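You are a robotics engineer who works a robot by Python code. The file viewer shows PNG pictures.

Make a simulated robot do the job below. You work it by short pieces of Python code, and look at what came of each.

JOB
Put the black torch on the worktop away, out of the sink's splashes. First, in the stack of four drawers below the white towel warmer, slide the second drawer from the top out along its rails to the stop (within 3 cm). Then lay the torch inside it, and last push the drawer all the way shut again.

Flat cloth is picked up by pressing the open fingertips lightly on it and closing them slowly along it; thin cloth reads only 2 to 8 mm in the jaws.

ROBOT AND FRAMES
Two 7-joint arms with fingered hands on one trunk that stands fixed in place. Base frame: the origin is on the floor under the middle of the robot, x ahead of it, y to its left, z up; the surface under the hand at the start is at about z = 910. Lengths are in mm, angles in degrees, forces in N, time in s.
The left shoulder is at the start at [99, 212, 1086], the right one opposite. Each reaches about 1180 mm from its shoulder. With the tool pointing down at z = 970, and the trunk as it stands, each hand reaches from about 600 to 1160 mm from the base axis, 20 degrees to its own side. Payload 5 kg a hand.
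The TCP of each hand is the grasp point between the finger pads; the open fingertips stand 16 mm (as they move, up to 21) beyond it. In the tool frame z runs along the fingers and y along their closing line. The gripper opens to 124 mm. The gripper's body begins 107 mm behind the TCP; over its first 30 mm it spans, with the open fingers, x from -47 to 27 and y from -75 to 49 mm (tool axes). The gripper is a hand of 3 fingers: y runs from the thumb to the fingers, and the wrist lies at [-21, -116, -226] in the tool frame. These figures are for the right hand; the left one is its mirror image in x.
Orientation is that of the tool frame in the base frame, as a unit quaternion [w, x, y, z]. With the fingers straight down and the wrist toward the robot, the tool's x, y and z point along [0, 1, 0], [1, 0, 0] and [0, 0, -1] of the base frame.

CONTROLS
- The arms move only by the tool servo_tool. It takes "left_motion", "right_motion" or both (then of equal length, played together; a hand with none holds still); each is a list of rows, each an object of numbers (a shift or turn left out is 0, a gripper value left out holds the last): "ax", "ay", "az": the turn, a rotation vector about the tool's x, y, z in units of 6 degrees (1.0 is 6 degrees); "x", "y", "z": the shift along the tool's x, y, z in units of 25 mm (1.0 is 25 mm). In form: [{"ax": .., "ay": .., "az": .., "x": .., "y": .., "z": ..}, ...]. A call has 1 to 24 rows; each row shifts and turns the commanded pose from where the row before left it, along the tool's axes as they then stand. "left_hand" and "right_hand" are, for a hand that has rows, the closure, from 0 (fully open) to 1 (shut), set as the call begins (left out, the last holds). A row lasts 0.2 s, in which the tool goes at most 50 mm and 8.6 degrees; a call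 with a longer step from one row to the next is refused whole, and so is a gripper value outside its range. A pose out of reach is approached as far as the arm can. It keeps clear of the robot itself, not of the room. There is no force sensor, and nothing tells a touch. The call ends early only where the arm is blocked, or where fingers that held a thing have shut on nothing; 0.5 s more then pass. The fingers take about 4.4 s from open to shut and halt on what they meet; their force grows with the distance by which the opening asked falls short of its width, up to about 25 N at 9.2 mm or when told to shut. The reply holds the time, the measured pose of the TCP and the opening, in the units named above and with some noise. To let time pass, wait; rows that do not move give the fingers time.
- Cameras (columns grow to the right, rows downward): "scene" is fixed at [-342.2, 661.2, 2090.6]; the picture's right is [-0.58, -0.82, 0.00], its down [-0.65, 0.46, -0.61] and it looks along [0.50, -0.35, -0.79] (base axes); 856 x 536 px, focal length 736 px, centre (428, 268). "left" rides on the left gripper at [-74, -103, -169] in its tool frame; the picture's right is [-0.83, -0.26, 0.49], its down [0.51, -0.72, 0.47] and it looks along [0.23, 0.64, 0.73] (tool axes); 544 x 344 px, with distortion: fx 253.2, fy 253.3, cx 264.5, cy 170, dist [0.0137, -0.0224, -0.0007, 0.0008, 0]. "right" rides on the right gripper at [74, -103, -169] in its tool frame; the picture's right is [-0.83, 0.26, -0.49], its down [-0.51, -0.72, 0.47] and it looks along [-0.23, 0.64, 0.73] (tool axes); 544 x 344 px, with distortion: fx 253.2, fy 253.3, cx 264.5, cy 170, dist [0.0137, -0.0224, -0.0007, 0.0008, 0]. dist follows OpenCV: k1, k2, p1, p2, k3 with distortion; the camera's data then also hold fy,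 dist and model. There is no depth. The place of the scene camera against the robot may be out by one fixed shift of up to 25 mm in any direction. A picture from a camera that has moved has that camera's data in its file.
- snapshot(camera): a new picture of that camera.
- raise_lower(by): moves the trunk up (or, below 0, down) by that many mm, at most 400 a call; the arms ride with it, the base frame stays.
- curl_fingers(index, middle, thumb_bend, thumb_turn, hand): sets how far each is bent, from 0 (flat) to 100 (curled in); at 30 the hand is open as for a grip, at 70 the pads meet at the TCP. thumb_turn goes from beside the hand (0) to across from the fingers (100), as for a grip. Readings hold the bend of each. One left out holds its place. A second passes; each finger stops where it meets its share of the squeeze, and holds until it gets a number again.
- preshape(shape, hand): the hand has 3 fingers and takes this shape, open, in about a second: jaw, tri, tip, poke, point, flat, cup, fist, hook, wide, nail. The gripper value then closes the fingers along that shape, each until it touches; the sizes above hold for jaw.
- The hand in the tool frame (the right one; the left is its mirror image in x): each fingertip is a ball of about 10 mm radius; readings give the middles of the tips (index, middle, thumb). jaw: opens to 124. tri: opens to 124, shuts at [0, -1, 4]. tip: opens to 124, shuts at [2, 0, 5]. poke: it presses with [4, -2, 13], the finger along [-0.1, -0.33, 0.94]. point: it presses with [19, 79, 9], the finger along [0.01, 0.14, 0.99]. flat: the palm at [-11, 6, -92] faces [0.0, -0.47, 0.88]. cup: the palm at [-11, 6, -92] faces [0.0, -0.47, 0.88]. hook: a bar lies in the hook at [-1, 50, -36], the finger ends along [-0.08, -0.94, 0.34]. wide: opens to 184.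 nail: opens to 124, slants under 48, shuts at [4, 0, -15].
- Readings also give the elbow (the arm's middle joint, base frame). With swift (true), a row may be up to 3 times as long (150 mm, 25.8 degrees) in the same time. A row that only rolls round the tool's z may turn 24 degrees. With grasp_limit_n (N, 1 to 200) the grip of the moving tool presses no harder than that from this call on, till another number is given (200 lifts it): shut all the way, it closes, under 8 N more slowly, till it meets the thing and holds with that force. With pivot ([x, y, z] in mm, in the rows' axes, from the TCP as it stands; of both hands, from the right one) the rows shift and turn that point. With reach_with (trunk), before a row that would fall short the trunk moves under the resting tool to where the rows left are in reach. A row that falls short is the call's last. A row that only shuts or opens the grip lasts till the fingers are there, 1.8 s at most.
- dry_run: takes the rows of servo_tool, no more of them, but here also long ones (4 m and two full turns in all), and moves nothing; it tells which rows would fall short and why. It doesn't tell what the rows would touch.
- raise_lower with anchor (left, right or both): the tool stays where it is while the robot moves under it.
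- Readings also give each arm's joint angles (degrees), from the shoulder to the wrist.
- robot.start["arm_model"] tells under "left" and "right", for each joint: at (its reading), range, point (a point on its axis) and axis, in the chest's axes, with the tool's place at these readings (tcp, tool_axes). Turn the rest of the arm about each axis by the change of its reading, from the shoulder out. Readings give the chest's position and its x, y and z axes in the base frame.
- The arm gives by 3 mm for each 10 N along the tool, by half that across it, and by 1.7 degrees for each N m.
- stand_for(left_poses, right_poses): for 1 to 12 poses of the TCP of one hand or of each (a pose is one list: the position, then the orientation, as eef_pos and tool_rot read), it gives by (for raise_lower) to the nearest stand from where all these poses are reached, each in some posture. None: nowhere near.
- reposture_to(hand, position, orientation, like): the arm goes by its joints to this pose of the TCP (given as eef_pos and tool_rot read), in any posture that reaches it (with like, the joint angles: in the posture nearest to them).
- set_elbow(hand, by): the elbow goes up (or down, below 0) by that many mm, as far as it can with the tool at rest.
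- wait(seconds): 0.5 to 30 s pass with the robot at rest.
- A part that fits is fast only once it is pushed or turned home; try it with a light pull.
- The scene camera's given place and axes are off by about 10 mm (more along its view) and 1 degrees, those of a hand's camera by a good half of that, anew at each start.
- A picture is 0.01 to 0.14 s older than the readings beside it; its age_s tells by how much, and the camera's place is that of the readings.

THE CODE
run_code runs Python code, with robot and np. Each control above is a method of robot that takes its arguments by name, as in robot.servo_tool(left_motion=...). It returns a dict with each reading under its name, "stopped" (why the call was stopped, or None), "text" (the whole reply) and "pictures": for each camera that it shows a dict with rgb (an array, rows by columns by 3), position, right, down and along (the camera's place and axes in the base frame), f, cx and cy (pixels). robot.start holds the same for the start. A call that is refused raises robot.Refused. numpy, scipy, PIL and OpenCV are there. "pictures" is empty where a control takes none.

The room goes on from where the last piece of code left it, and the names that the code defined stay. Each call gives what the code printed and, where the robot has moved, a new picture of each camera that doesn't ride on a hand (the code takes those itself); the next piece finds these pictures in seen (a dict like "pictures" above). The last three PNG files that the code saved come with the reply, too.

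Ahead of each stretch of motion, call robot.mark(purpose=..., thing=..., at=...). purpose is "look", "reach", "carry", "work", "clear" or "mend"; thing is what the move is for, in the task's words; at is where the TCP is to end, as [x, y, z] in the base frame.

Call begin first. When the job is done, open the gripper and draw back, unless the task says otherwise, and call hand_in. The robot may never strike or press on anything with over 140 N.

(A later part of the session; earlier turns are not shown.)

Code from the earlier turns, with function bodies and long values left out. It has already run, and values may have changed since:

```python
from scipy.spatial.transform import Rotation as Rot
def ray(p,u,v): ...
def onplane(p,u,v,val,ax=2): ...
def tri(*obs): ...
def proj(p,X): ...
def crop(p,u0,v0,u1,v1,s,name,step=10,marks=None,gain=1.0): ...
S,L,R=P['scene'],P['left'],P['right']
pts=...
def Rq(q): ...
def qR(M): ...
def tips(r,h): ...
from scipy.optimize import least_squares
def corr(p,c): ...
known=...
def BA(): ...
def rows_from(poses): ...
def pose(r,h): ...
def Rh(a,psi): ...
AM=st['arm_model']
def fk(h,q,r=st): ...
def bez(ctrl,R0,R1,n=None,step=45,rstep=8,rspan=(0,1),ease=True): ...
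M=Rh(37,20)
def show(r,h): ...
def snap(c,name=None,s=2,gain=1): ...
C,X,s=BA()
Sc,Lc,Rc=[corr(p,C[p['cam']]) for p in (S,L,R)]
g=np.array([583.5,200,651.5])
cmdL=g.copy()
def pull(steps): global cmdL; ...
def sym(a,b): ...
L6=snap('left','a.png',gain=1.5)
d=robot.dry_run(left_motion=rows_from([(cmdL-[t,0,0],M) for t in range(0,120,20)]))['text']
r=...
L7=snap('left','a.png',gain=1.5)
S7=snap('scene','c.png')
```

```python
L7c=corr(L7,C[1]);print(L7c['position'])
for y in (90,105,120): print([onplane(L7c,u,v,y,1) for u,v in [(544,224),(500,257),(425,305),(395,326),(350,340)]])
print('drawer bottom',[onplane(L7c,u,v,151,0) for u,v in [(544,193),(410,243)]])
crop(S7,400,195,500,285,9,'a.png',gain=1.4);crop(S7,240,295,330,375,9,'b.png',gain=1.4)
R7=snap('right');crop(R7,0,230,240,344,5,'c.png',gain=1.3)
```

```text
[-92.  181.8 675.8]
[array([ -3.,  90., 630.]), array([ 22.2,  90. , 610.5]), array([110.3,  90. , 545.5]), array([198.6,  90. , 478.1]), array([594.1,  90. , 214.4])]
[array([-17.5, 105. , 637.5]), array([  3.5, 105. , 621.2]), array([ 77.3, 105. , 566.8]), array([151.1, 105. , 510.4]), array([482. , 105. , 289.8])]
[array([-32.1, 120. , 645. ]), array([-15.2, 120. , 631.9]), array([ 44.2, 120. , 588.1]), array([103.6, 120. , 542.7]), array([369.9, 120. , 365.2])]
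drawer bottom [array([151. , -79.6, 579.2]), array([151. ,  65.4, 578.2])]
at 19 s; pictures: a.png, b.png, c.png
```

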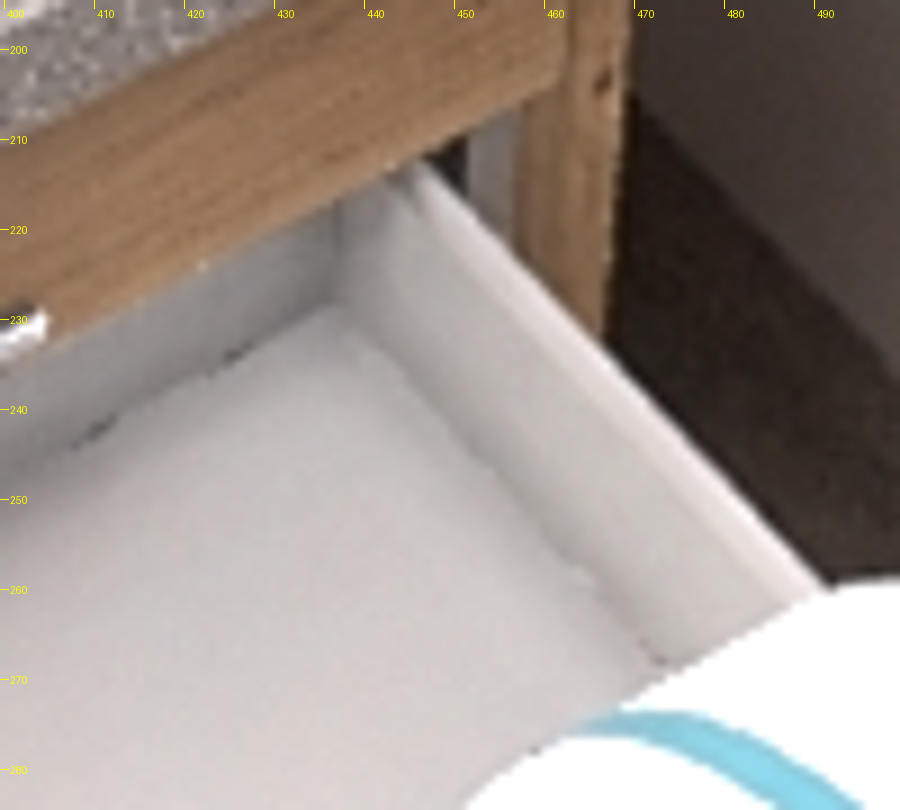

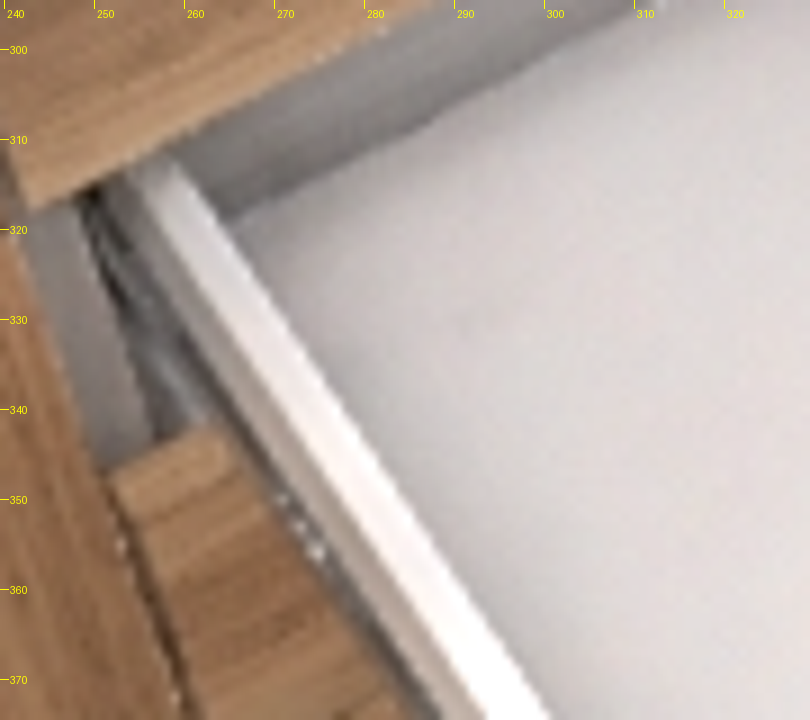

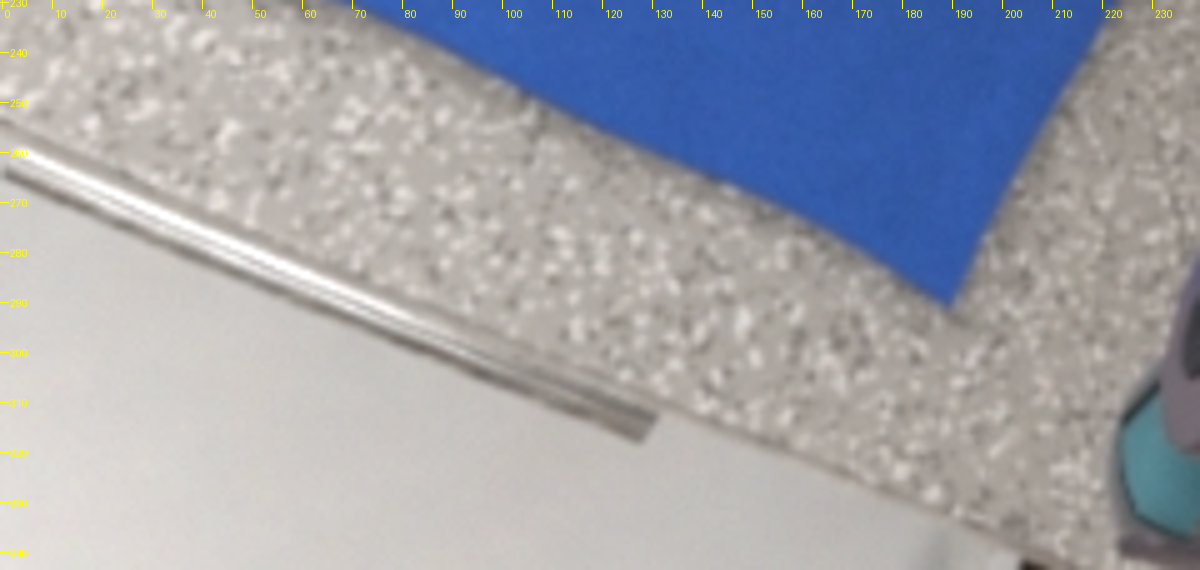

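```python
print(onplane(Sc,437.5,228.5,600))
robot.mark(purpose='work',thing='second drawer from the top (slide it out to the stop)',at=(g-[505,0,0]).tolist())
for i in range(3):
    r=pull([9,9])
    lag=r['left_eef_pos'][0]-cmdL[0]
    if r['stopped'] or lag>4.5 or r['left_finger_gap']>4 or r['chest position'][0]>86: break
L8=snap('left','a.png',gain=1.5);S8=snap('scene','c.png')
```

```text
[672.6 -92.4 600. ]
stopped None t 20.2
  eef_pos [108.1, 198.8, 648.9]
  tool_rot [0.422, 0.676, 0.57, 0.202]
  finger_gap 0.5
  bend [69.0, 71.0, 68.0, 100.0]
  fingertips [[-8.3, 10.1, 4.7], [15.7, 3.8, 3.0], [1.7, -10.5, 2.2]]
  joint angles [-51.6, -1.7, 12.8, 127.4, 159.9, -58.0, -143.2]
  elbow [-379.8, 205.3, 1032.3]
  chest [84.7, 1.0, 1097.3]
  cmd [ 95.5 200.  651.5] lag [12.6 -1.2 -2.6] rot [-0.2  0.1 -0.2]
at 20 s; pictures: scene, a.png, c.png
```

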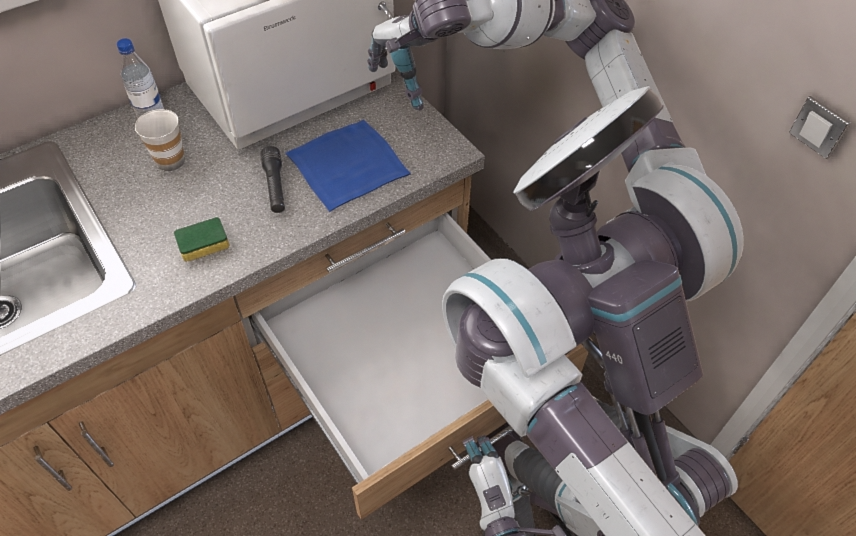

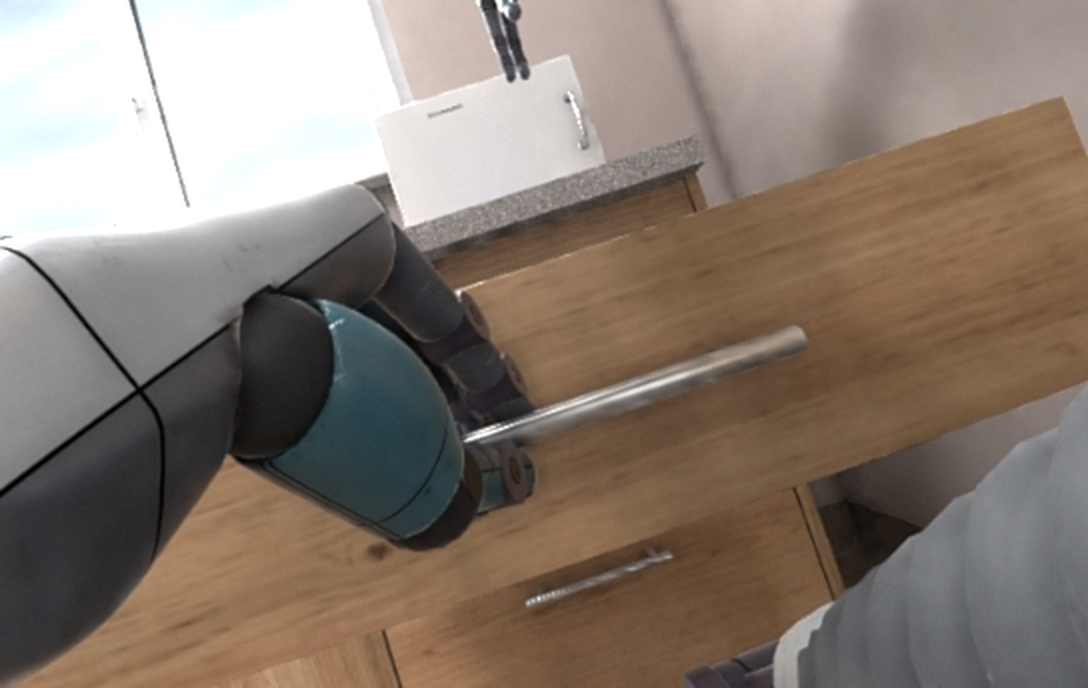

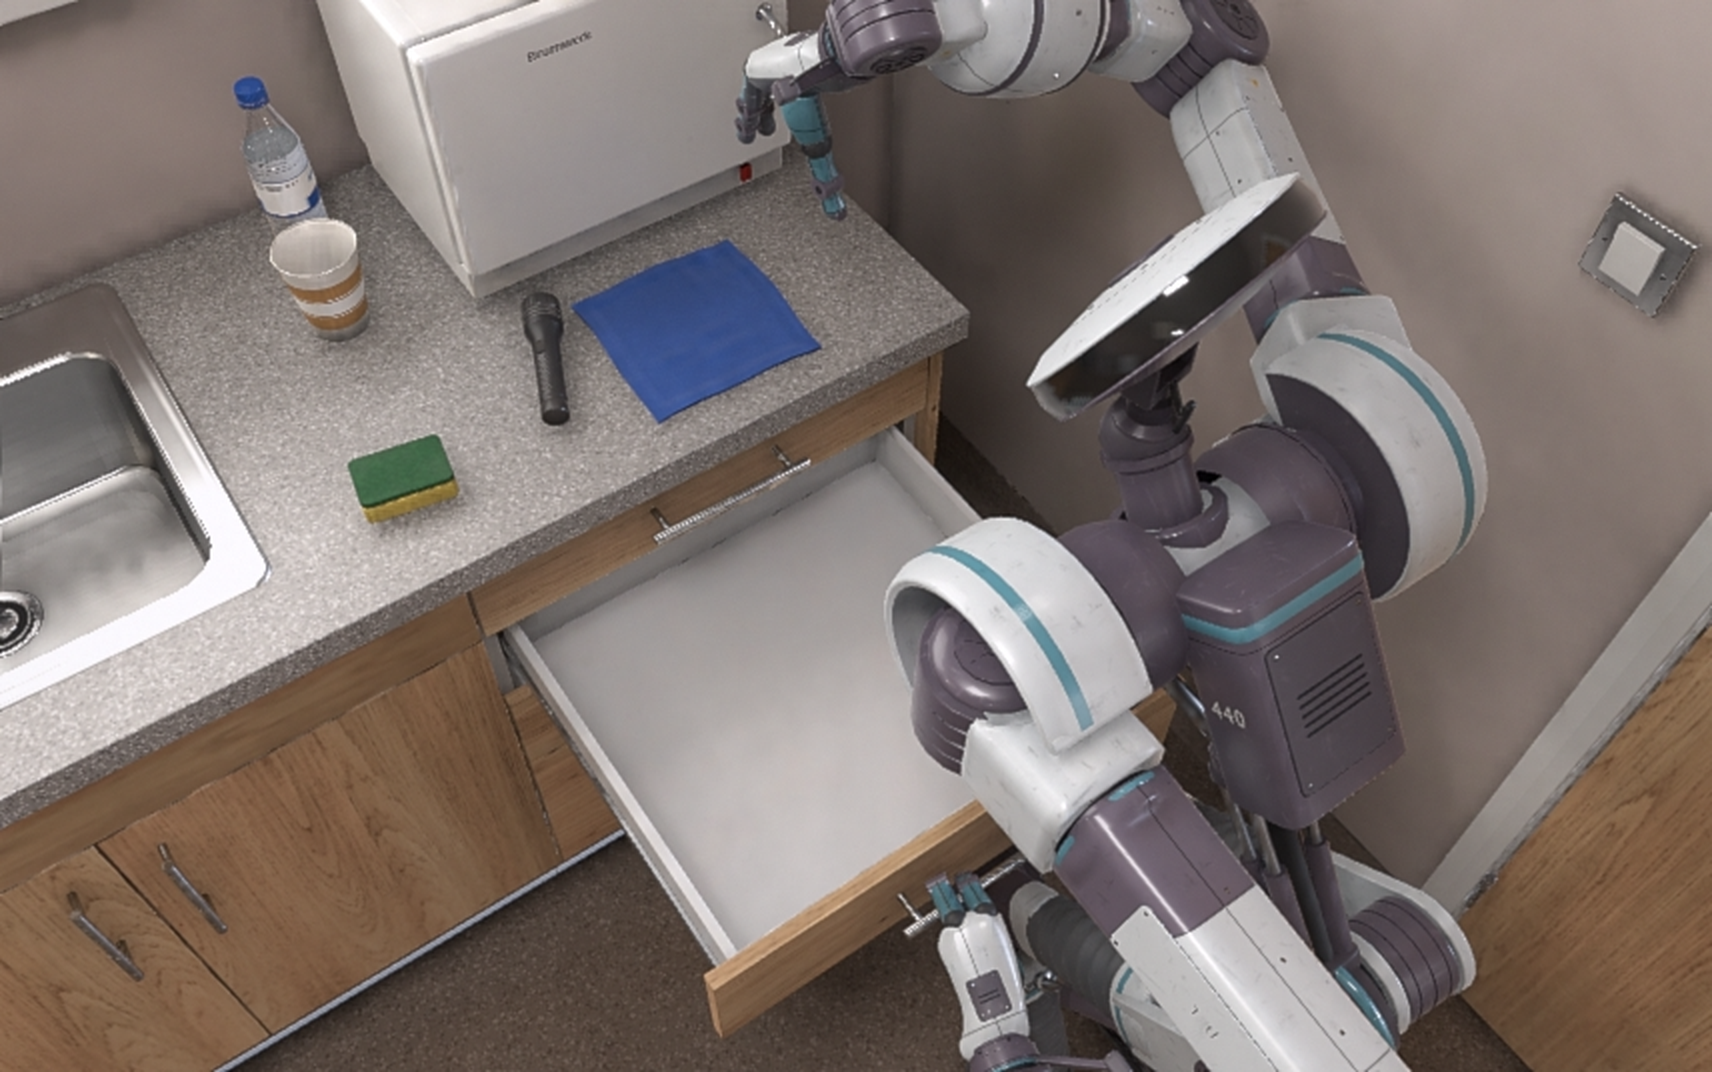

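```python
tail=X['tail'];head=tri((Sc,269.5,151),(Lc,357,56),(Rc,127,108))[0];print(tail,head)
u=(head-tail)/np.linalg.norm(head-tail);hd=np.degrees(np.arctan2(u[1],u[0]));print(hd,np.linalg.norm(head-tail))
def Rd(yaw):
    y=np.array([np.cos(np.radians(yaw)),np.sin(np.radians(yaw)),0]);z=np.array([0,0,-1.])
    return np.c_[np.cross(y,z),y,z]
gt=tail+78*u;gt[2]=931;Mt=Rd(hd+90);preT=gt+[0,0,75]
pr,Rr=pose(r,'right');print(pr)
path2=bez([pr,[720,230,1140],preT+[0,0,50],preT],Rr,Mt,rspan=(0,.9))
put=np.array([430,220,620.]);Mp=Rd(90)
path3=bez([gt,gt+[0,0,130],[430,230,1150],[430,220,900],put],Mt,Mp,n=10)
print(len(path2),np.array([p for p,m in path3]))
print(robot.dry_run(right_motion=rows_from(path2+path3))['text'])
print('cup',onplane(Sc,168,160,910),'sponge',onplane(Sc,229,247,910),'warmer door top',onplane(Sc,205,25,885,0),onplane(Lc,316.5,51,885,0),tri((Sc,234,136.5),(Lc,316.5,51),(Rc,113,59)))
```

```text
[690.6 315.9 923.6] [840.  252.9 936.7]
-22.847245166885276 162.6500201408832
[ 647.1   37.3 1153.9]
12 [[ 762.3  285.7  931. ]
 [ 749.   283.4  973.5]
 [ 687.   272.7 1024.5]
 [ 608.5  258.5 1040.8]
 [ 532.2  243.9 1017.4]
 [ 478.1  232.8  957.6]
 [ 449.1  226.   881.4]
 [ 435.8  222.3  800.5]
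 [ 430.9  220.6  718.5]
 [ 430.   220.1  652.9]
 [ 430.   220.   620. ]]
right hand would fall short: row 10, 11, 12, 13 (row 10: joint 7 at its end (1 is at the shoulder); short by 12.0 mm and 1.0 degrees; another posture of the arm reaches the last pose; with reach_with the robot looks for a place from which the rows are in reach)
right fingertips at the last pose, as now bent (base frame): [[419.0, 289.0, 617.0], [444.0, 290.0, 616.0], [428.0, 146.0, 619.0]]
cup [971.2 446.6 910. ] sponge [664.2 444.5 910. ] warmer door top [ 885.   308.9 1255.8] [885.  308.7 970.2] (array([886.3, 309.6, 971.1]), [2.4, 1.8, 0.9])
at 20 s; pictures: scene
```

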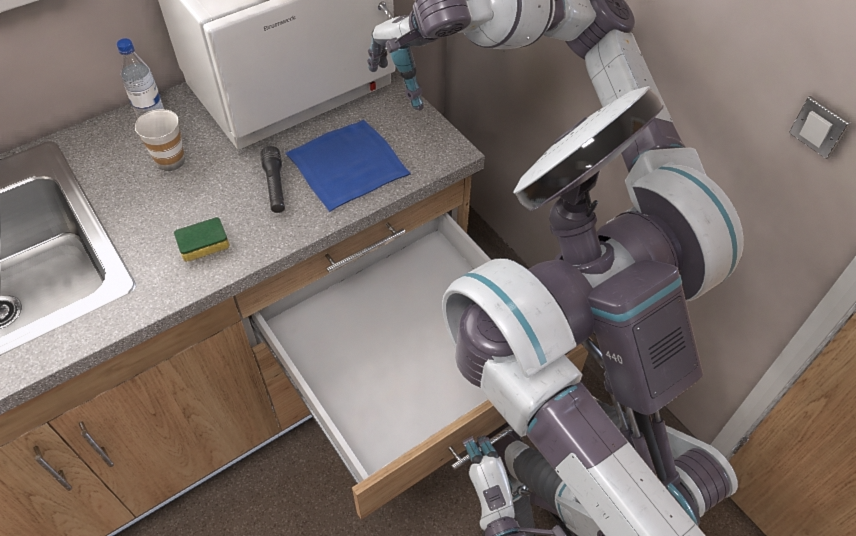

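```python
def ik_path(h,ps,q0,r,wide=20):
    q=np.array(q0,float);out=[];rg=np.array(AM[h]['range'])
    for p,Mm in ps:
        qp=q.copy()
        def f(q):
            a,b,_=fk(h,q,r);return np.r_[a-p,np.degrees(Rot.from_matrix(Mm.T@b).as_rotvec())*5,(q-qp)*0.05]
        q=least_squares(f,q,bounds=(rg[:,0]-wide,rg[:,1]+wide)).x;out.append(np.r_[q,fk(h,q,r)[2][3]])
    return np.array(out)
for ax,ay in [(0,0),(10,0),(-10,0),(0,12),(0,-12),(10,-12),(-10,-12)]:
    Mt2=Mt@Rot.from_euler('XY',[ax,ay],degrees=True).as_matrix()
    p2=bez([pr,[720,230,1140],preT+[0,0,50],preT],Rr,Mt2,rspan=(0,.9))+[(gt,Mt2)]
    o=ik_path('right',p2,r['right_joint angles'],r)
    print(ax,ay,'z',np.round(Mt2[:,2],2).tolist(),o[-2],o[-1],robot.dry_run(right_motion=rows_from(p2))['text'][:130])
```

```text
0 0 z [0.0, 0.0, -1.0] [ 122.3    3.7  -65.7   79.  -102.5   75.8 -174.9  580.2 -209.5 1066.5] [ 117.2    5.1  -68.5   81.3 -106.    71.8 -174.8  576.4 -220.  1022.7] right hand would fall short: row 10, 11, 12 (row 10: joint 7 at its end (1 is at the shoulder); short by 12.0 mm and 1.0 degrees; 
10 0 z [-0.07, -0.16, -0.98] [ 125.5   -1.1  -67.1   70.7 -100.1   84.3 -177.3  578.6 -168.3 1092.9] [ 120.5    0.3  -70.    73.6 -103.3   80.3 -176.8  578.2 -179.4 1049. ] right hand would fall short: row 9, 10, 11, 12 (row 9: joint 7 at its end (1 is at the shoulder); short by 6.0 mm and 1.0 degrees;
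-10 0 z [0.07, 0.16, -0.98] [ 118.9    8.2  -64.8   86.  -105.3   66.6 -173.   577.  -246.7 1039. ] [ 113.8    9.4  -67.6   87.7 -109.1   62.5 -173.3  569.8 -256.3  995.4] every row is in reach
right fingertips at the last pose, as now bent (base frame): [[779.0, 353.0, 940.0], [803.0, 344.0, 939.0], 
0 12 z [-0.19, 0.08, -0.98] [ 119.1    2.3  -60.5   73.1  -95.7   78.2 -176.7  578.6 -199.2 1043.1] [ 113.9    3.7  -63.    75.3  -98.5   74.3 -177.7  572.6 -209.7  998.5] right hand would fall short: row 10, 11, 12 (row 10: joint 7 at its end (1 is at the shoulder); short by 27.0 mm and 2.0 degrees; 
0 -12 z [0.19, -0.08, -0.98] [ 125.7    4.7  -71.2   84.5 -110.    74.  -172.3  580.5 -216.3 1092. ] [ 120.8    5.9  -74.5   86.8 -114.4   70.1 -171.   579.  -225.5 1049.2] every row is in reach
right fingertips at the last pose, as now bent (base frame): [[780.0, 353.0, 926.0], [803.0, 344.0, 930.0], 
10 -12 z [0.13, -0.24, -0.96] [ 128.4   -0.2  -72.1   76.6 -106.2   82.3 -176.5  578.4 -174.8 1113.5] [ 123.5    1.   -75.3   79.3 -110.    78.4 -175.1  579.7 -184.7 1071. ] right hand would fall short: row 10, 11, 12 (row 10: joint 7 at its end (1 is at the shoulder); short by 26.0 mm and 2.0 degrees; 
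-10 -12 z [0.26, 0.08, -0.96] [ 123.     9.3  -71.    91.3 -114.8   65.  -167.8  578.3 -254.2 1069.6] [ 118.    10.3  -74.2   93.1 -119.9   61.3 -166.6  574.1 -262.5 1026. ] every row is in reach
right fingertips at the last pose, as now bent (base frame): [[781.0, 353.0, 939.0], [803.0, 343.0, 943.0],
at 20 s; pictures: scene
```

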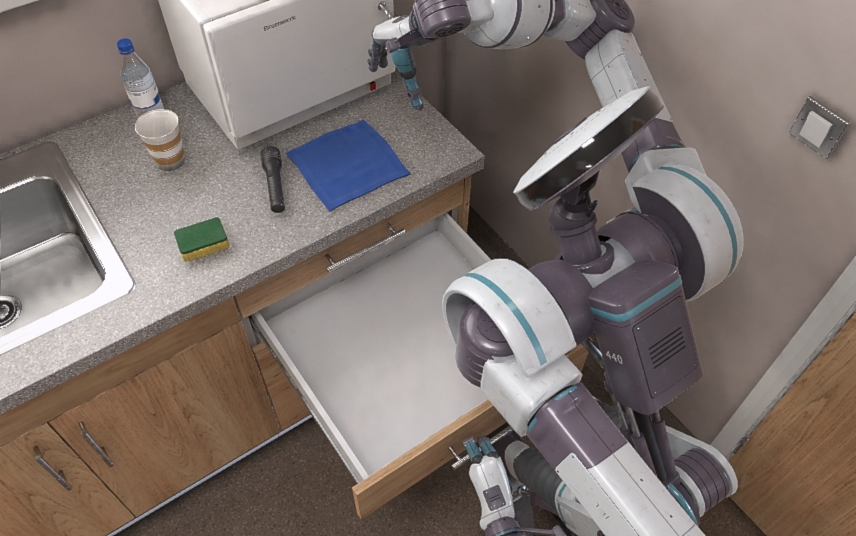

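```python
Mt=Rd(hd+90-2)@Rot.from_euler('XY',[-5,-11],degrees=True).as_matrix()
preT=gt-70*Mt[:,2]
path2=bez([pr,[710,215,1135],preT-45*Mt[:,2],preT],Rr,Mt,rspan=(0,.95),rstep=8.4)
for dy in (0,15,23):
  for put in ([430,220,620.],[420,140,620.]):
    Mp=Rot.from_euler('z',dy,degrees=True).as_matrix()@Mt
    path3=bez([gt,gt+[0,0,130],[430,230,1150],[put[0],put[1],900],put],Mt,Mp,n=10,rspan=(.2,.9))
    o=ik_path('right',path2+path3,r['right_joint angles'],r)
    print(dy,put,len(path2),robot.dry_run(right_motion=rows_from(path2+path3))['text'][:150]);print(o[-11::2])
```

```text
0 [430, 220, 620.0] 11 every row is in reach
right fingertips at the last pose, as now bent (base frame): [[451.0, 286.0, 622.0], [473.0, 277.0, 625.0], [399.0, 153.0, 613.0
[[ 119.9    8.1  -74.8   90.  -117.1   65.9 -166.3  577.3 -244.4 1041.2]
 [ 125.9    9.7  -70.7   99.8 -113.2   74.2 -158.7  578.2 -258.  1093.9]
 [ 126.6   11.7  -70.4  121.4 -115.6   82.5 -140.1  576.1 -274.7 1099.8]
 [ 117.3   11.9  -81.9  134.6 -132.2   84.2 -128.3  571.1 -275.1 1016. ]
 [ 105.2   14.3  -97.6  133.  -153.7   77.9 -126.7  539.7 -294.4  910.9]
 [  98.5   15.6 -104.7  126.8 -164.5   71.3 -126.5  512.4 -306.1  858.2]]
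0 [420, 140, 620.0] 11 right hand would fall short: row 21 (row 21: joint 5 at its end (1 is at the shoulder); short by 23.0 mm and 1.0 degrees; another posture of the arm r
[[ 119.9    8.1  -74.8   90.  -117.1   65.9 -166.3  577.3 -244.4 1041.2]
 [ 125.9   10.1  -70.6  100.5 -113.1   74.4 -158.4  577.8 -261.7 1094.2]
 [ 126.3   14.7  -69.5  124.1 -114.5   82.6 -140.4  572.2 -299.3 1097.5]
 [ 116.4   18.9  -79.8  140.9 -130.5   84.5 -129.6  558.9 -332.8 1011.8]
 [ 102.5   24.7  -96.5  141.2 -155.4   77.6 -130.1  510.4 -378.5  900.3]
 [  95.1   26.9 -103.7  134.7 -167.7   69.9 -130.8  474.6 -396.2  848.8]]
15 [430, 220, 620.0] 11 every row is in reach
right fingertips at the last pose, as now bent (base frame): [[432.0, 290.0, 622.0], [457.0, 286.0, 625.0], [417.0, 148.0, 613.0
[[ 119.9    8.1  -74.8   90.  -117.1   65.9 -166.3  577.3 -244.4 1041.2]
 [ 125.9    9.7  -70.7   99.8 -113.2   74.2 -158.7  578.2 -258.  1093.9]
 [ 125.9   12.5  -69.8  121.1 -113.6   80.  -145.   575.3 -281.2 1094.4]
 [ 115.8   14.4  -80.4  134.  -128.6   77.6 -139.1  566.2 -295.2 1005.3]
 [ 103.5   18.1  -94.5  131.9 -146.8   67.  -144.1  529.  -325.7  902.1]
 [  96.4   19.5 -100.5  125.7 -156.4   59.7 -146.1  498.7 -337.3  849.3]]
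15 [420, 140, 620.0] 11 every row is in reach
right fingertips at the last pose, as now bent (base frame): [[422.0, 210.0, 621.0], [447.0, 206.0, 625.0], [407.0, 68.0, 612.0]
[[ 119.9    8.1  -74.8   90.  -117.1   65.9 -166.3  577.3 -244.4 1041.2]
 [ 125.9   10.1  -70.6  100.5 -113.1   74.4 -158.4  577.8 -261.7 1094.2]
 [ 125.5   15.4  -69.   123.7 -112.6   80.1 -145.4  571.  -305.9 1092.1]
 [ 114.8   21.5  -78.1  140.  -126.5   77.8 -140.7  551.  -353.6 1001.5]
 [ 100.7   28.7  -92.8  139.7 -147.    66.3 -148.1  494.  -409.2  895.4]
 [  93.    30.7  -98.8  133.2 -157.5   58.1 -151.1  456.5 -424.7  845. ]]
23 [430, 220, 620.0] 11 every row is in reach
right fingertips at the last pose, as now bent (base frame): [[422.0, 290.0, 622.0], [447.0, 289.0, 625.0], [426.0, 147.0, 613.0
[[ 119.9    8.1  -74.8   90.  -117.1   65.9 -166.3  577.3 -244.4 1041.2]
 [ 125.9    9.7  -70.7   99.8 -113.2   74.2 -158.7  578.2 -258.  1093.9]
 [ 125.5   12.8  -69.5  120.8 -112.5   78.8 -147.8  574.9 -284.4 1091.5]
 [ 115.1   15.4  -79.6  133.4 -126.    74.4 -145.2  563.6 -304.3 1000.3]
 [ 103.1   19.6  -93.1  130.7 -141.2   61.8 -154.1  525.3 -337.4  901.2]
 [  96.2   20.8  -98.9  124.6 -149.6   54.4 -157.4  495.7 -347.4  849.8]]
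23 [420, 140, 620.0] 11 every row is in reach
right fingertips at the last pose, as now bent (base frame): [[412.0, 210.0, 621.0], [437.0, 210.0, 625.0], [416.0, 67.0, 613.0]
[[ 119.9    8.1  -74.8   90.  -117.1   65.9 -166.3  577.3 -244.4 1041.2]
 [ 125.9   10.1  -70.6  100.5 -113.1   74.4 -158.4  577.8 -261.7 1094.2]
 [ 125.2   15.8  -68.7  123.4 -111.4   78.9 -148.1  570.4 -309.  1089.1]
 [ 114.1   22.6  -77.2  139.3 -123.7   74.5 -146.9  547.1 -362.7  996.8]
 [ 100.5   30.1  -91.2  138.4 -140.7   61.2 -158.3  489.  -420.   896.6]
 [  92.9   31.8  -97.1  131.8 -149.8   53.1 -162.7  453.2 -433.1  847.8]]
at 20 s; pictures: scene
```

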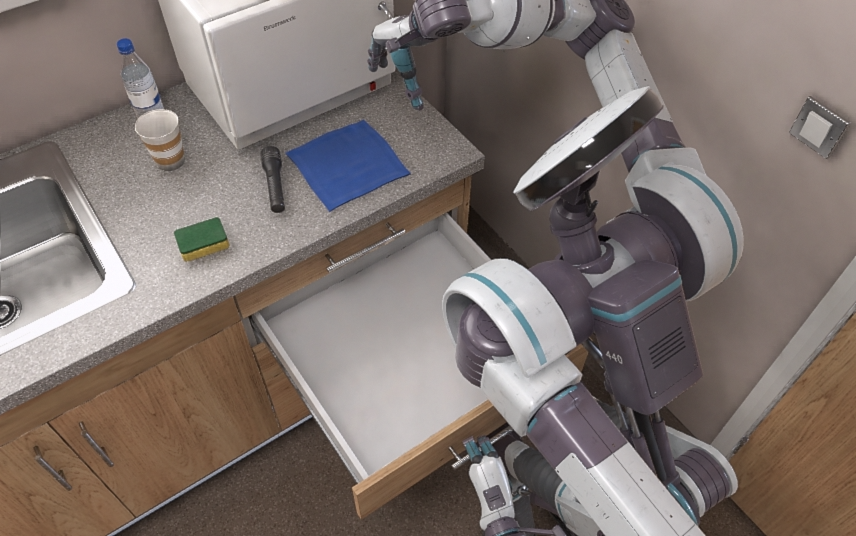

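```python
print('wall',onplane(Sc,490,226,80),onplane(Sc,480,228,0))
rr=rows_from(path2)
lr=rows_from([(cmdL+[t,0,0],M) for t in [0,5,10]+[10]*(len(rr)-2)]);cmdL=cmdL+[10,0,0]
robot.mark(purpose='reach',thing='black torch',at=preT.tolist())
r=robot.servo_tool(right_motion=rr,right_hand=0.52,left_motion=lr)
show(r,'right');show(r,'left');print(preT,cmdL);r9=r
R9=snap('right','a.png');R9c=corr(R9,C[2])
crop(R9,170,170,380,344,5,'b.png',marks=np.r_[proj(R9c,[tail,head,X['sw'],tail+78*u]),proj(R9c,tips(r,'right'))],gain=1.3)
```

```text
wall [ 928.6 -517.2   80. ] [ 992.5 -527.6    0. ]
stopped None t 23.3
  eef_pos [746.8, 284.6, 1000.3]
  tool_rot [0.103, 0.217, 0.97, 0.021]
  finger_gap 59.8
  bend [51.0, 51.0, 50.0, 100.0]
  fingertips [[8.0, 39.2, 4.2], [-16.5, 39.4, 4.9], [0.1, -41.1, 3.3]]
  joint angles [128.0, 8.8, -76.7, 90.8, -109.9, 66.0, -164.0]
  elbow [578.3, -248.9, 1108.4]
  chest [83.3, 1.1, 1098.7]
stopped None t 23.3
  eef_pos [111.4, 199.1, 649.1]
  tool_rot [0.421, 0.677, 0.569, 0.2]
  finger_gap 1.0
  bend [70.0, 72.0, 68.0, 100.0]
  fingertips [[-8.0, 8.5, 4.5], [16.4, 3.2, 2.2], [1.1, -10.9, 2.4]]
  joint angles [-51.4, -1.5, 12.8, 127.6, 159.8, -57.4, -143.0]
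  elbow [-378.9, 208.6, 1031.6]
  chest [83.3, 1.1, 1098.7]
[747.7 285.8 999.5] [105.5 200.  651.5]
at 23 s; pictures: scene, a.png, b.png
```

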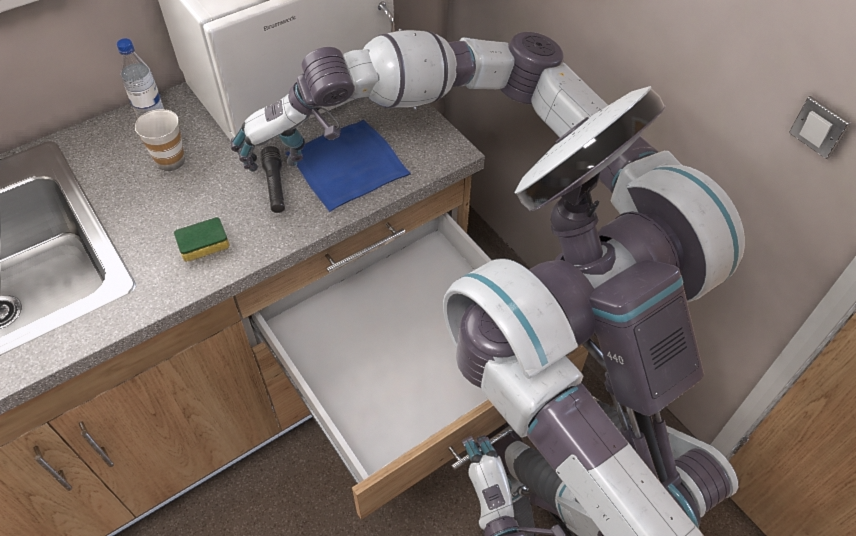

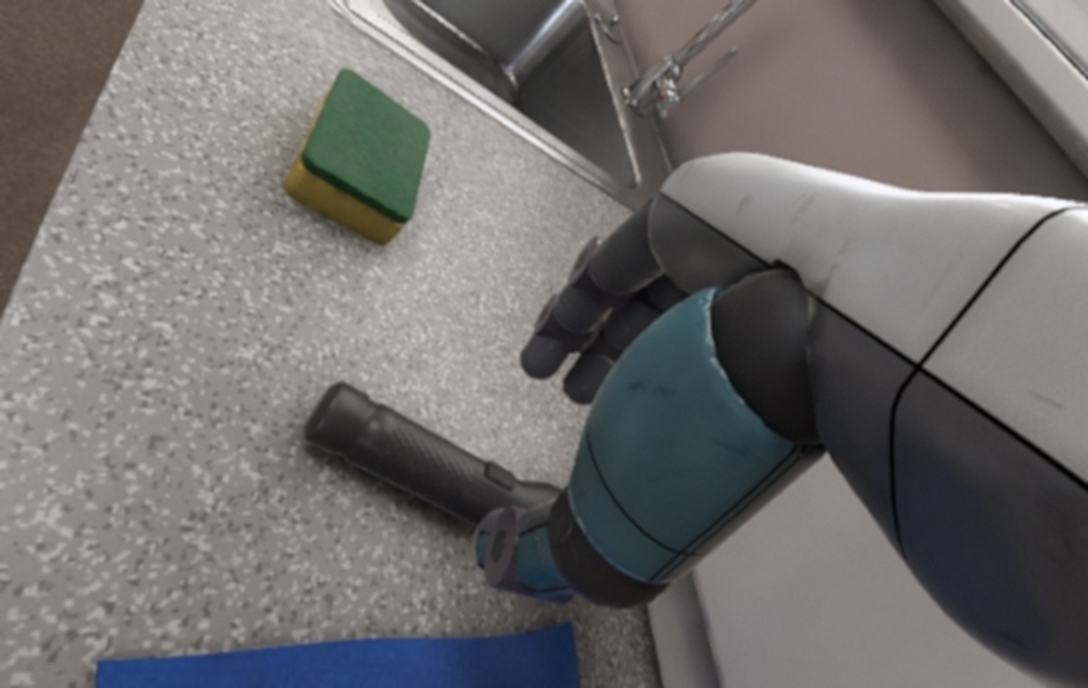

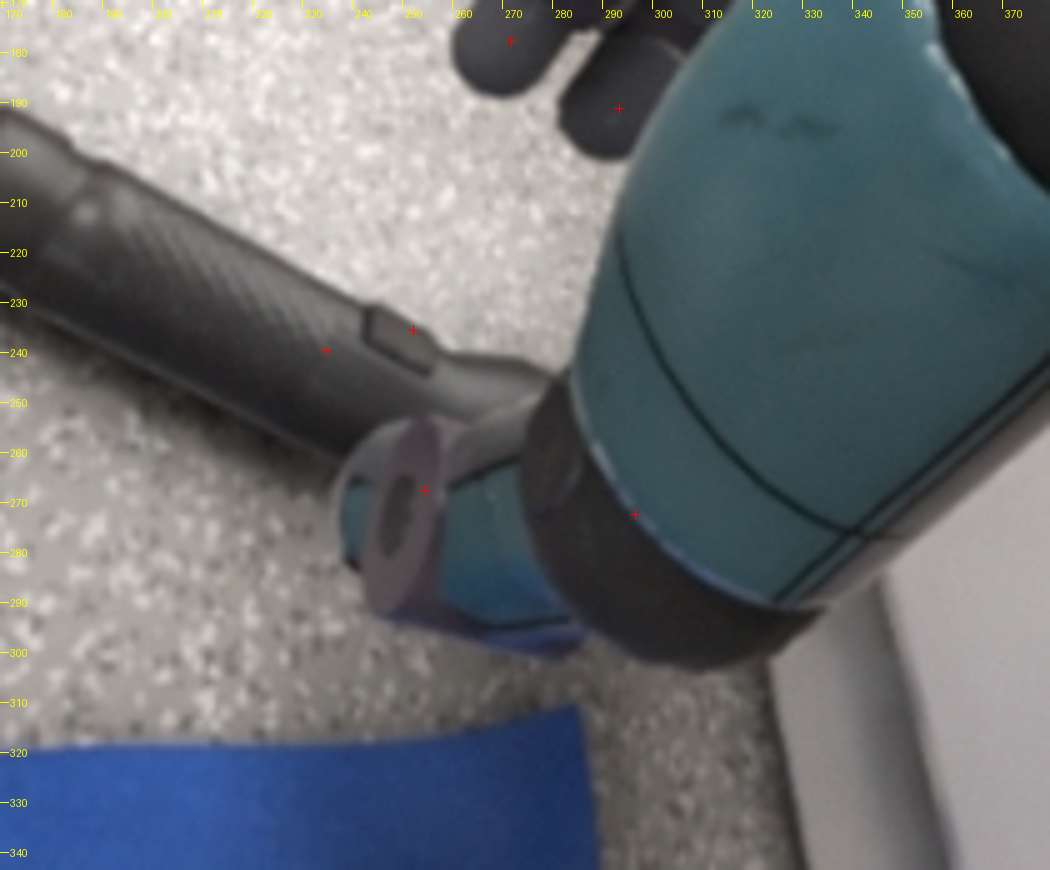

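```python
pts['sw'].append((R9,250,237.3));pts['clothFL'].append((R9,285.5,310.7));pts['clothNL'].append((R9,48,330));pts['tail'].append((R9,160.5,204.3))
known.append((R9,tips(r9,'right')[:2],[(270,178.7),(291.3,191.5)],[1,1]))
C,X,s=BA()
print(np.round(C,2).tolist(),s.cost)
for k in ['tail','sw','clothFL','clothNL','h2R']: print(k,X[k])
Sc,Lc,Rc,R9c=[corr(p,C[p['cam']]) for p in (S,L,R,R9)]
tail=X['tail'];head=tri((Sc,269.5,151),(Lc,357,56),(Rc,127,108))[0];u=(head-tail)/np.linalg.norm(head-tail);print(head,tail+78*u)
# cylinder fit to body outline
edges=[(R9c,[(195,203.5),(215,214.7),(238,228),(182,234),(205,245),(235,260)]),(Lc,[(354.5,95),(356.6,110),(371.5,95),(374.8,110)]),(Rc,[(35,131),(65,120),(45,149),(80,135)]),(Sc,[(269,195),(281.8,195)])]
def cyl(v):
    a=np.array([700,v[0],v[1]]);b=np.array([780,v[2],v[3]]);w=(b-a)/np.linalg.norm(b-a);o_=[]
    for p,l in edges:
        for uv in l:
            o,d=ray(p,*uv);n=np.cross(d,w);o_.append(abs((o-a)@n)/np.linalg.norm(n)-v[4])
    return o_
f=least_squares(cyl,[312,925,278,929,14]);print(f.x,f.fun)
```

```text
[[0.5, -2.13, 4.99, -0.51, 0.09, -0.66], [4.99, 0.15, -0.41, -0.09, 0.12, -0.04], [2.8, 3.27, 8.12, -0.03, -0.07, 0.09]] 24.551157664176493
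tail [690.5 314.6 922.7]
sw [774.  286.2 942.9]
clothFL [839.3 218.1 913.2]
clothNL [631.4 224.7 911.6]
h2R [581.3  70.7 651.3]
[840.  252.2 936.5] [762.2 284.7 929.3]
[312.6 921.6 278.1 928.8  14. ] [ 0.4  0.5  0.2  1.3  0.8  0.6 -0.1 -0.2 -0.3  0.7 -0.4 -0.2 -1.  -0.9 -0.  -1.2]
at 23 s; pictures: none, as the robot has not moved
```

```python
gt=np.array([758.5,286.7,930.])
robot.mark(purpose='reach',thing='black torch',at=gt.tolist())
r=robot.servo_tool(right_motion=rows_from([(preT+(gt-preT)*t,Mt) for t in (0,.35,.7,.9,1)]));show(r,'right')
R10=snap('right')
if not r['stopped'] and np.linalg.norm(np.array(r['right_eef_pos'])-gt)<4:
    r=robot.servo_tool(right_motion=[{'x':0}],right_hand=1.0);show(r,'right')
R11=snap('right');r11=r
crop(R10,100,120,380,344,4,'a.png',gain=1.3);crop(R11,100,120,380,344,4,'b.png',gain=1.3)
```

```text
stopped None t 24.5
  eef_pos [756.6, 283.7, 931.1]
  tool_rot [0.102, 0.217, 0.971, 0.021]
  finger_gap 59.8
  bend [51.0, 51.0, 50.0, 100.0]
  fingertips [[8.0, 39.2, 4.2], [-16.5, 39.4, 4.9], [0.1, -41.1, 3.3]]
  joint angles [123.7, 9.2, -79.8, 90.7, -114.1, 62.2, -163.8]
  elbow [577.0, -252.4, 1073.7]
  chest [83.4, 1.1, 1098.7]
stopped None t 26.7
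  eef_pos [756.5, 283.6, 929.9]
  tool_rot [0.103, 0.217, 0.97, 0.021]
  finger_gap 26.3
  bend [64.0, 63.0, 61.0, 100.0]
  fingertips [[8.8, 19.1, 6.0], [-15.8, 22.5, 4.2], [-0.3, -23.2, 2.9]]
  joint angles [123.6, 9.3, -79.8, 90.8, -114.1, 62.1, -163.8]
  elbow [579.1, -255.1, 1071.2]
  chest [83.4, 1.2, 1098.7]
at 27 s; pictures: scene, a.png, b.png
```

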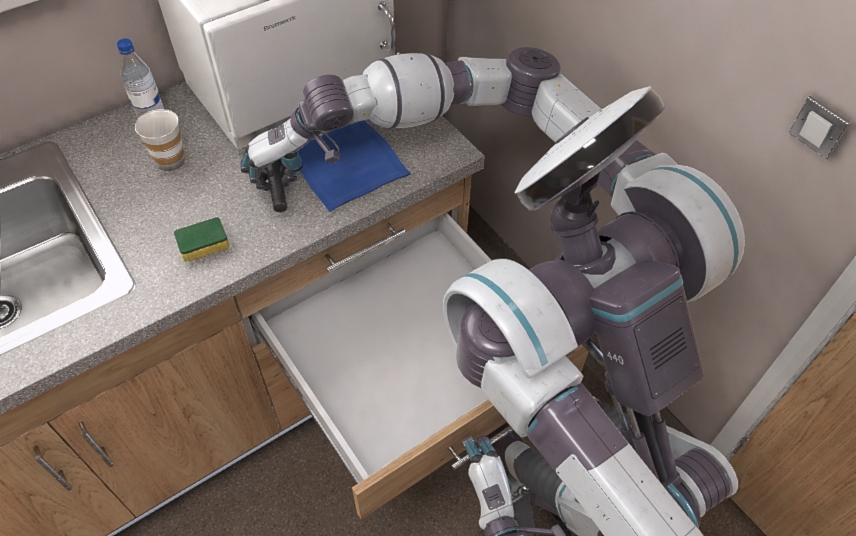

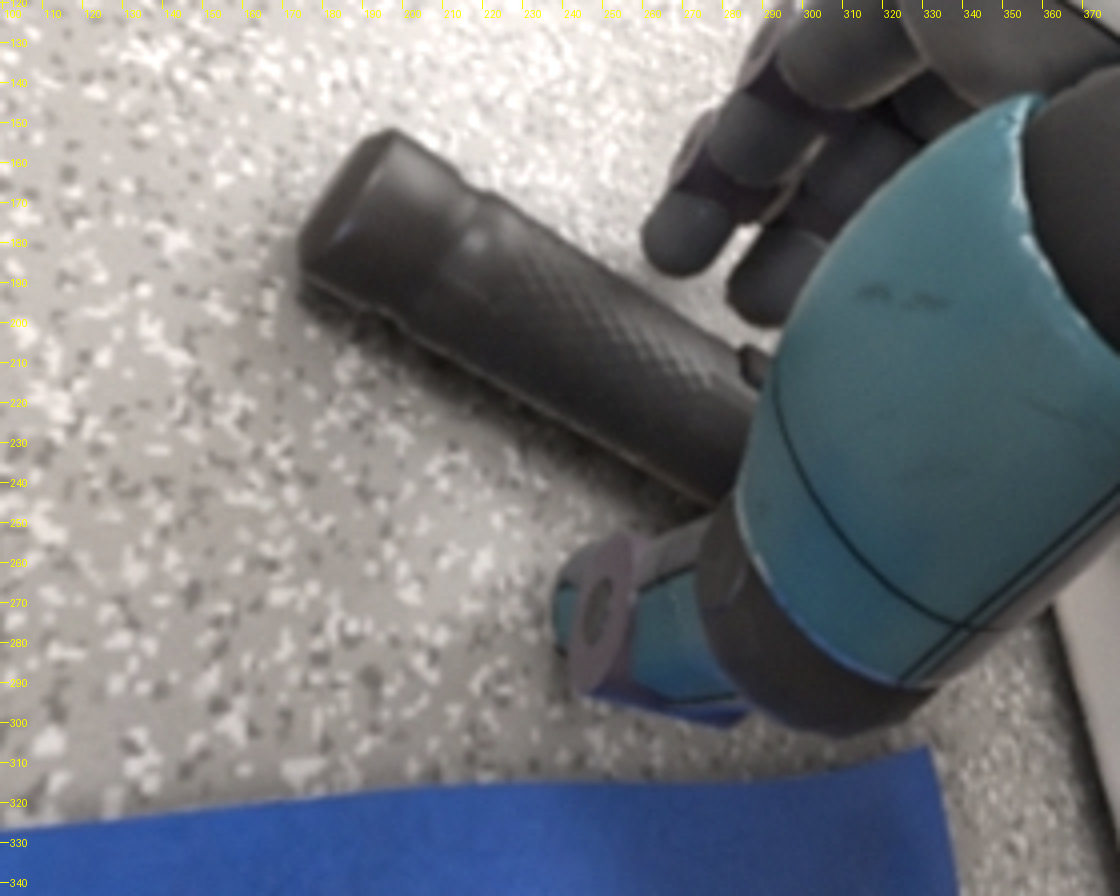

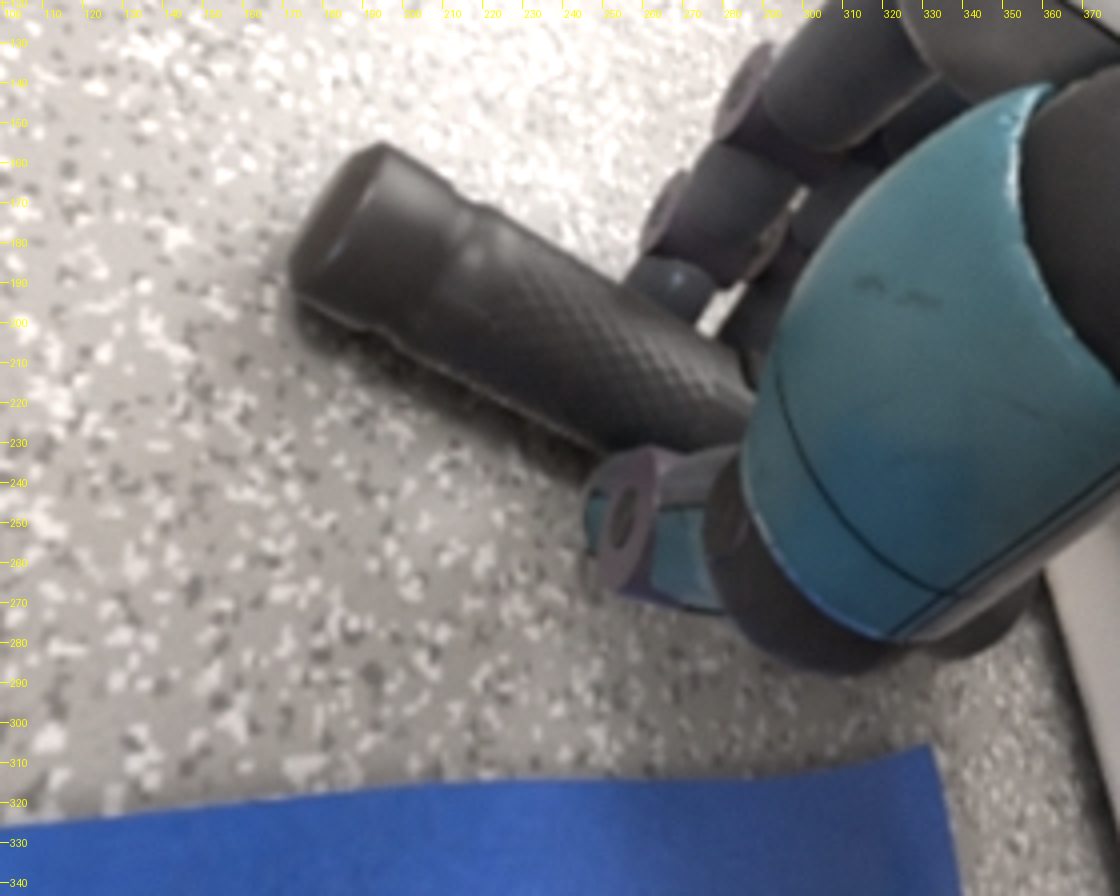

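```python
for z in (670,680,690,700): print(z,onplane(Sc,280,343,z),onplane(Sc,470,244,z))
for z in (590,600,610): print(z,onplane(Sc,473,268,z),onplane(Sc,437.5,228.5,z))
Mp=Rot.from_euler('z',20,degrees=True).as_matrix()@Mt
over=np.array([415,225,695.])
path3=bez([gt,gt+[-5,0,130],[420,235,1120],[410,225,930],over],Mt,Mp,rspan=(.15,.85),step=42)
print(len(path3),np.array([p for p,m in path3]).T)
d=robot.dry_run(right_motion=rows_from(path3+[(over-[0,0,85],Mp)]))['text'];print(d)
if d.startswith('every'):
    robot.mark(purpose='carry',thing='black torch (into the second drawer)',at=over.tolist())
    r=robot.servo_tool(right_motion=rows_from(path3));show(r,'right');print(r['left_eef_pos']);r12=r
    R12=snap('right','a.png');S12=snap('scene','b.png')
```

```text
670 [551.6 426.9 670. ] [538.7 -95.2 670. ]
680 [545.3 428.5 680. ] [532.6 -89.9 680. ]
690 [539.  430.2 690. ] [526.4 -84.6 690. ]
700 [532.8 431.8 700. ] [520.2 -79.3 700. ]
590 [520.7 -96.7 590. ] [679.8 -98.3 590. ]
600 [515.  -91.6 600. ] [673.  -93.2 600. ]
610 [509.3 -86.6 610. ] [666.2 -88.2 610. ]
18 [[ 758.5  753.9  731.   697.9  660.1  620.1  579.2  539.3  502.7  472.1  449.   433.3  423.4  417.7  415.1  414.4  414.7  415. ]
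 [ 286.7  286.1  282.7  277.5  271.5  264.9  258.1  251.2  244.6  238.8  234.2  230.7  228.3  226.7  225.7  225.2  225.   225. ]
 [ 930.   952.2  986.2 1010.5 1026.3 1034.5 1034.8 1026.3 1008.2  981.   947.   908.8  868.6  827.6  786.2  744.8  711.6  695. ]]
every row is in reach
right fingertips at the last pose, as now bent (base frame): [[407.0, 243.0, 606.0], [431.0, 244.0, 612.0], [412.0, 200.0, 606.0]]
stopped None t 30.5
  eef_pos [413.9, 222.5, 695.2]
  tool_rot [0.096, 0.044, 0.994, 0.039]
  finger_gap 25.0
  bend [64.0, 63.0, 61.0, 100.0]
  fingertips [[7.9, 19.8, 4.7], [-15.8, 22.5, 4.2], [1.6, -24.0, 2.7]]
  joint angles [105.3, 18.1, -99.3, 131.0, -146.7, 60.6, -146.1]
  elbow [533.2, -327.0, 914.0]
  chest [83.5, 1.1, 1098.7]
[111.4, 199.1, 649.2]
at 31 s; pictures: scene, a.png, b.png
```

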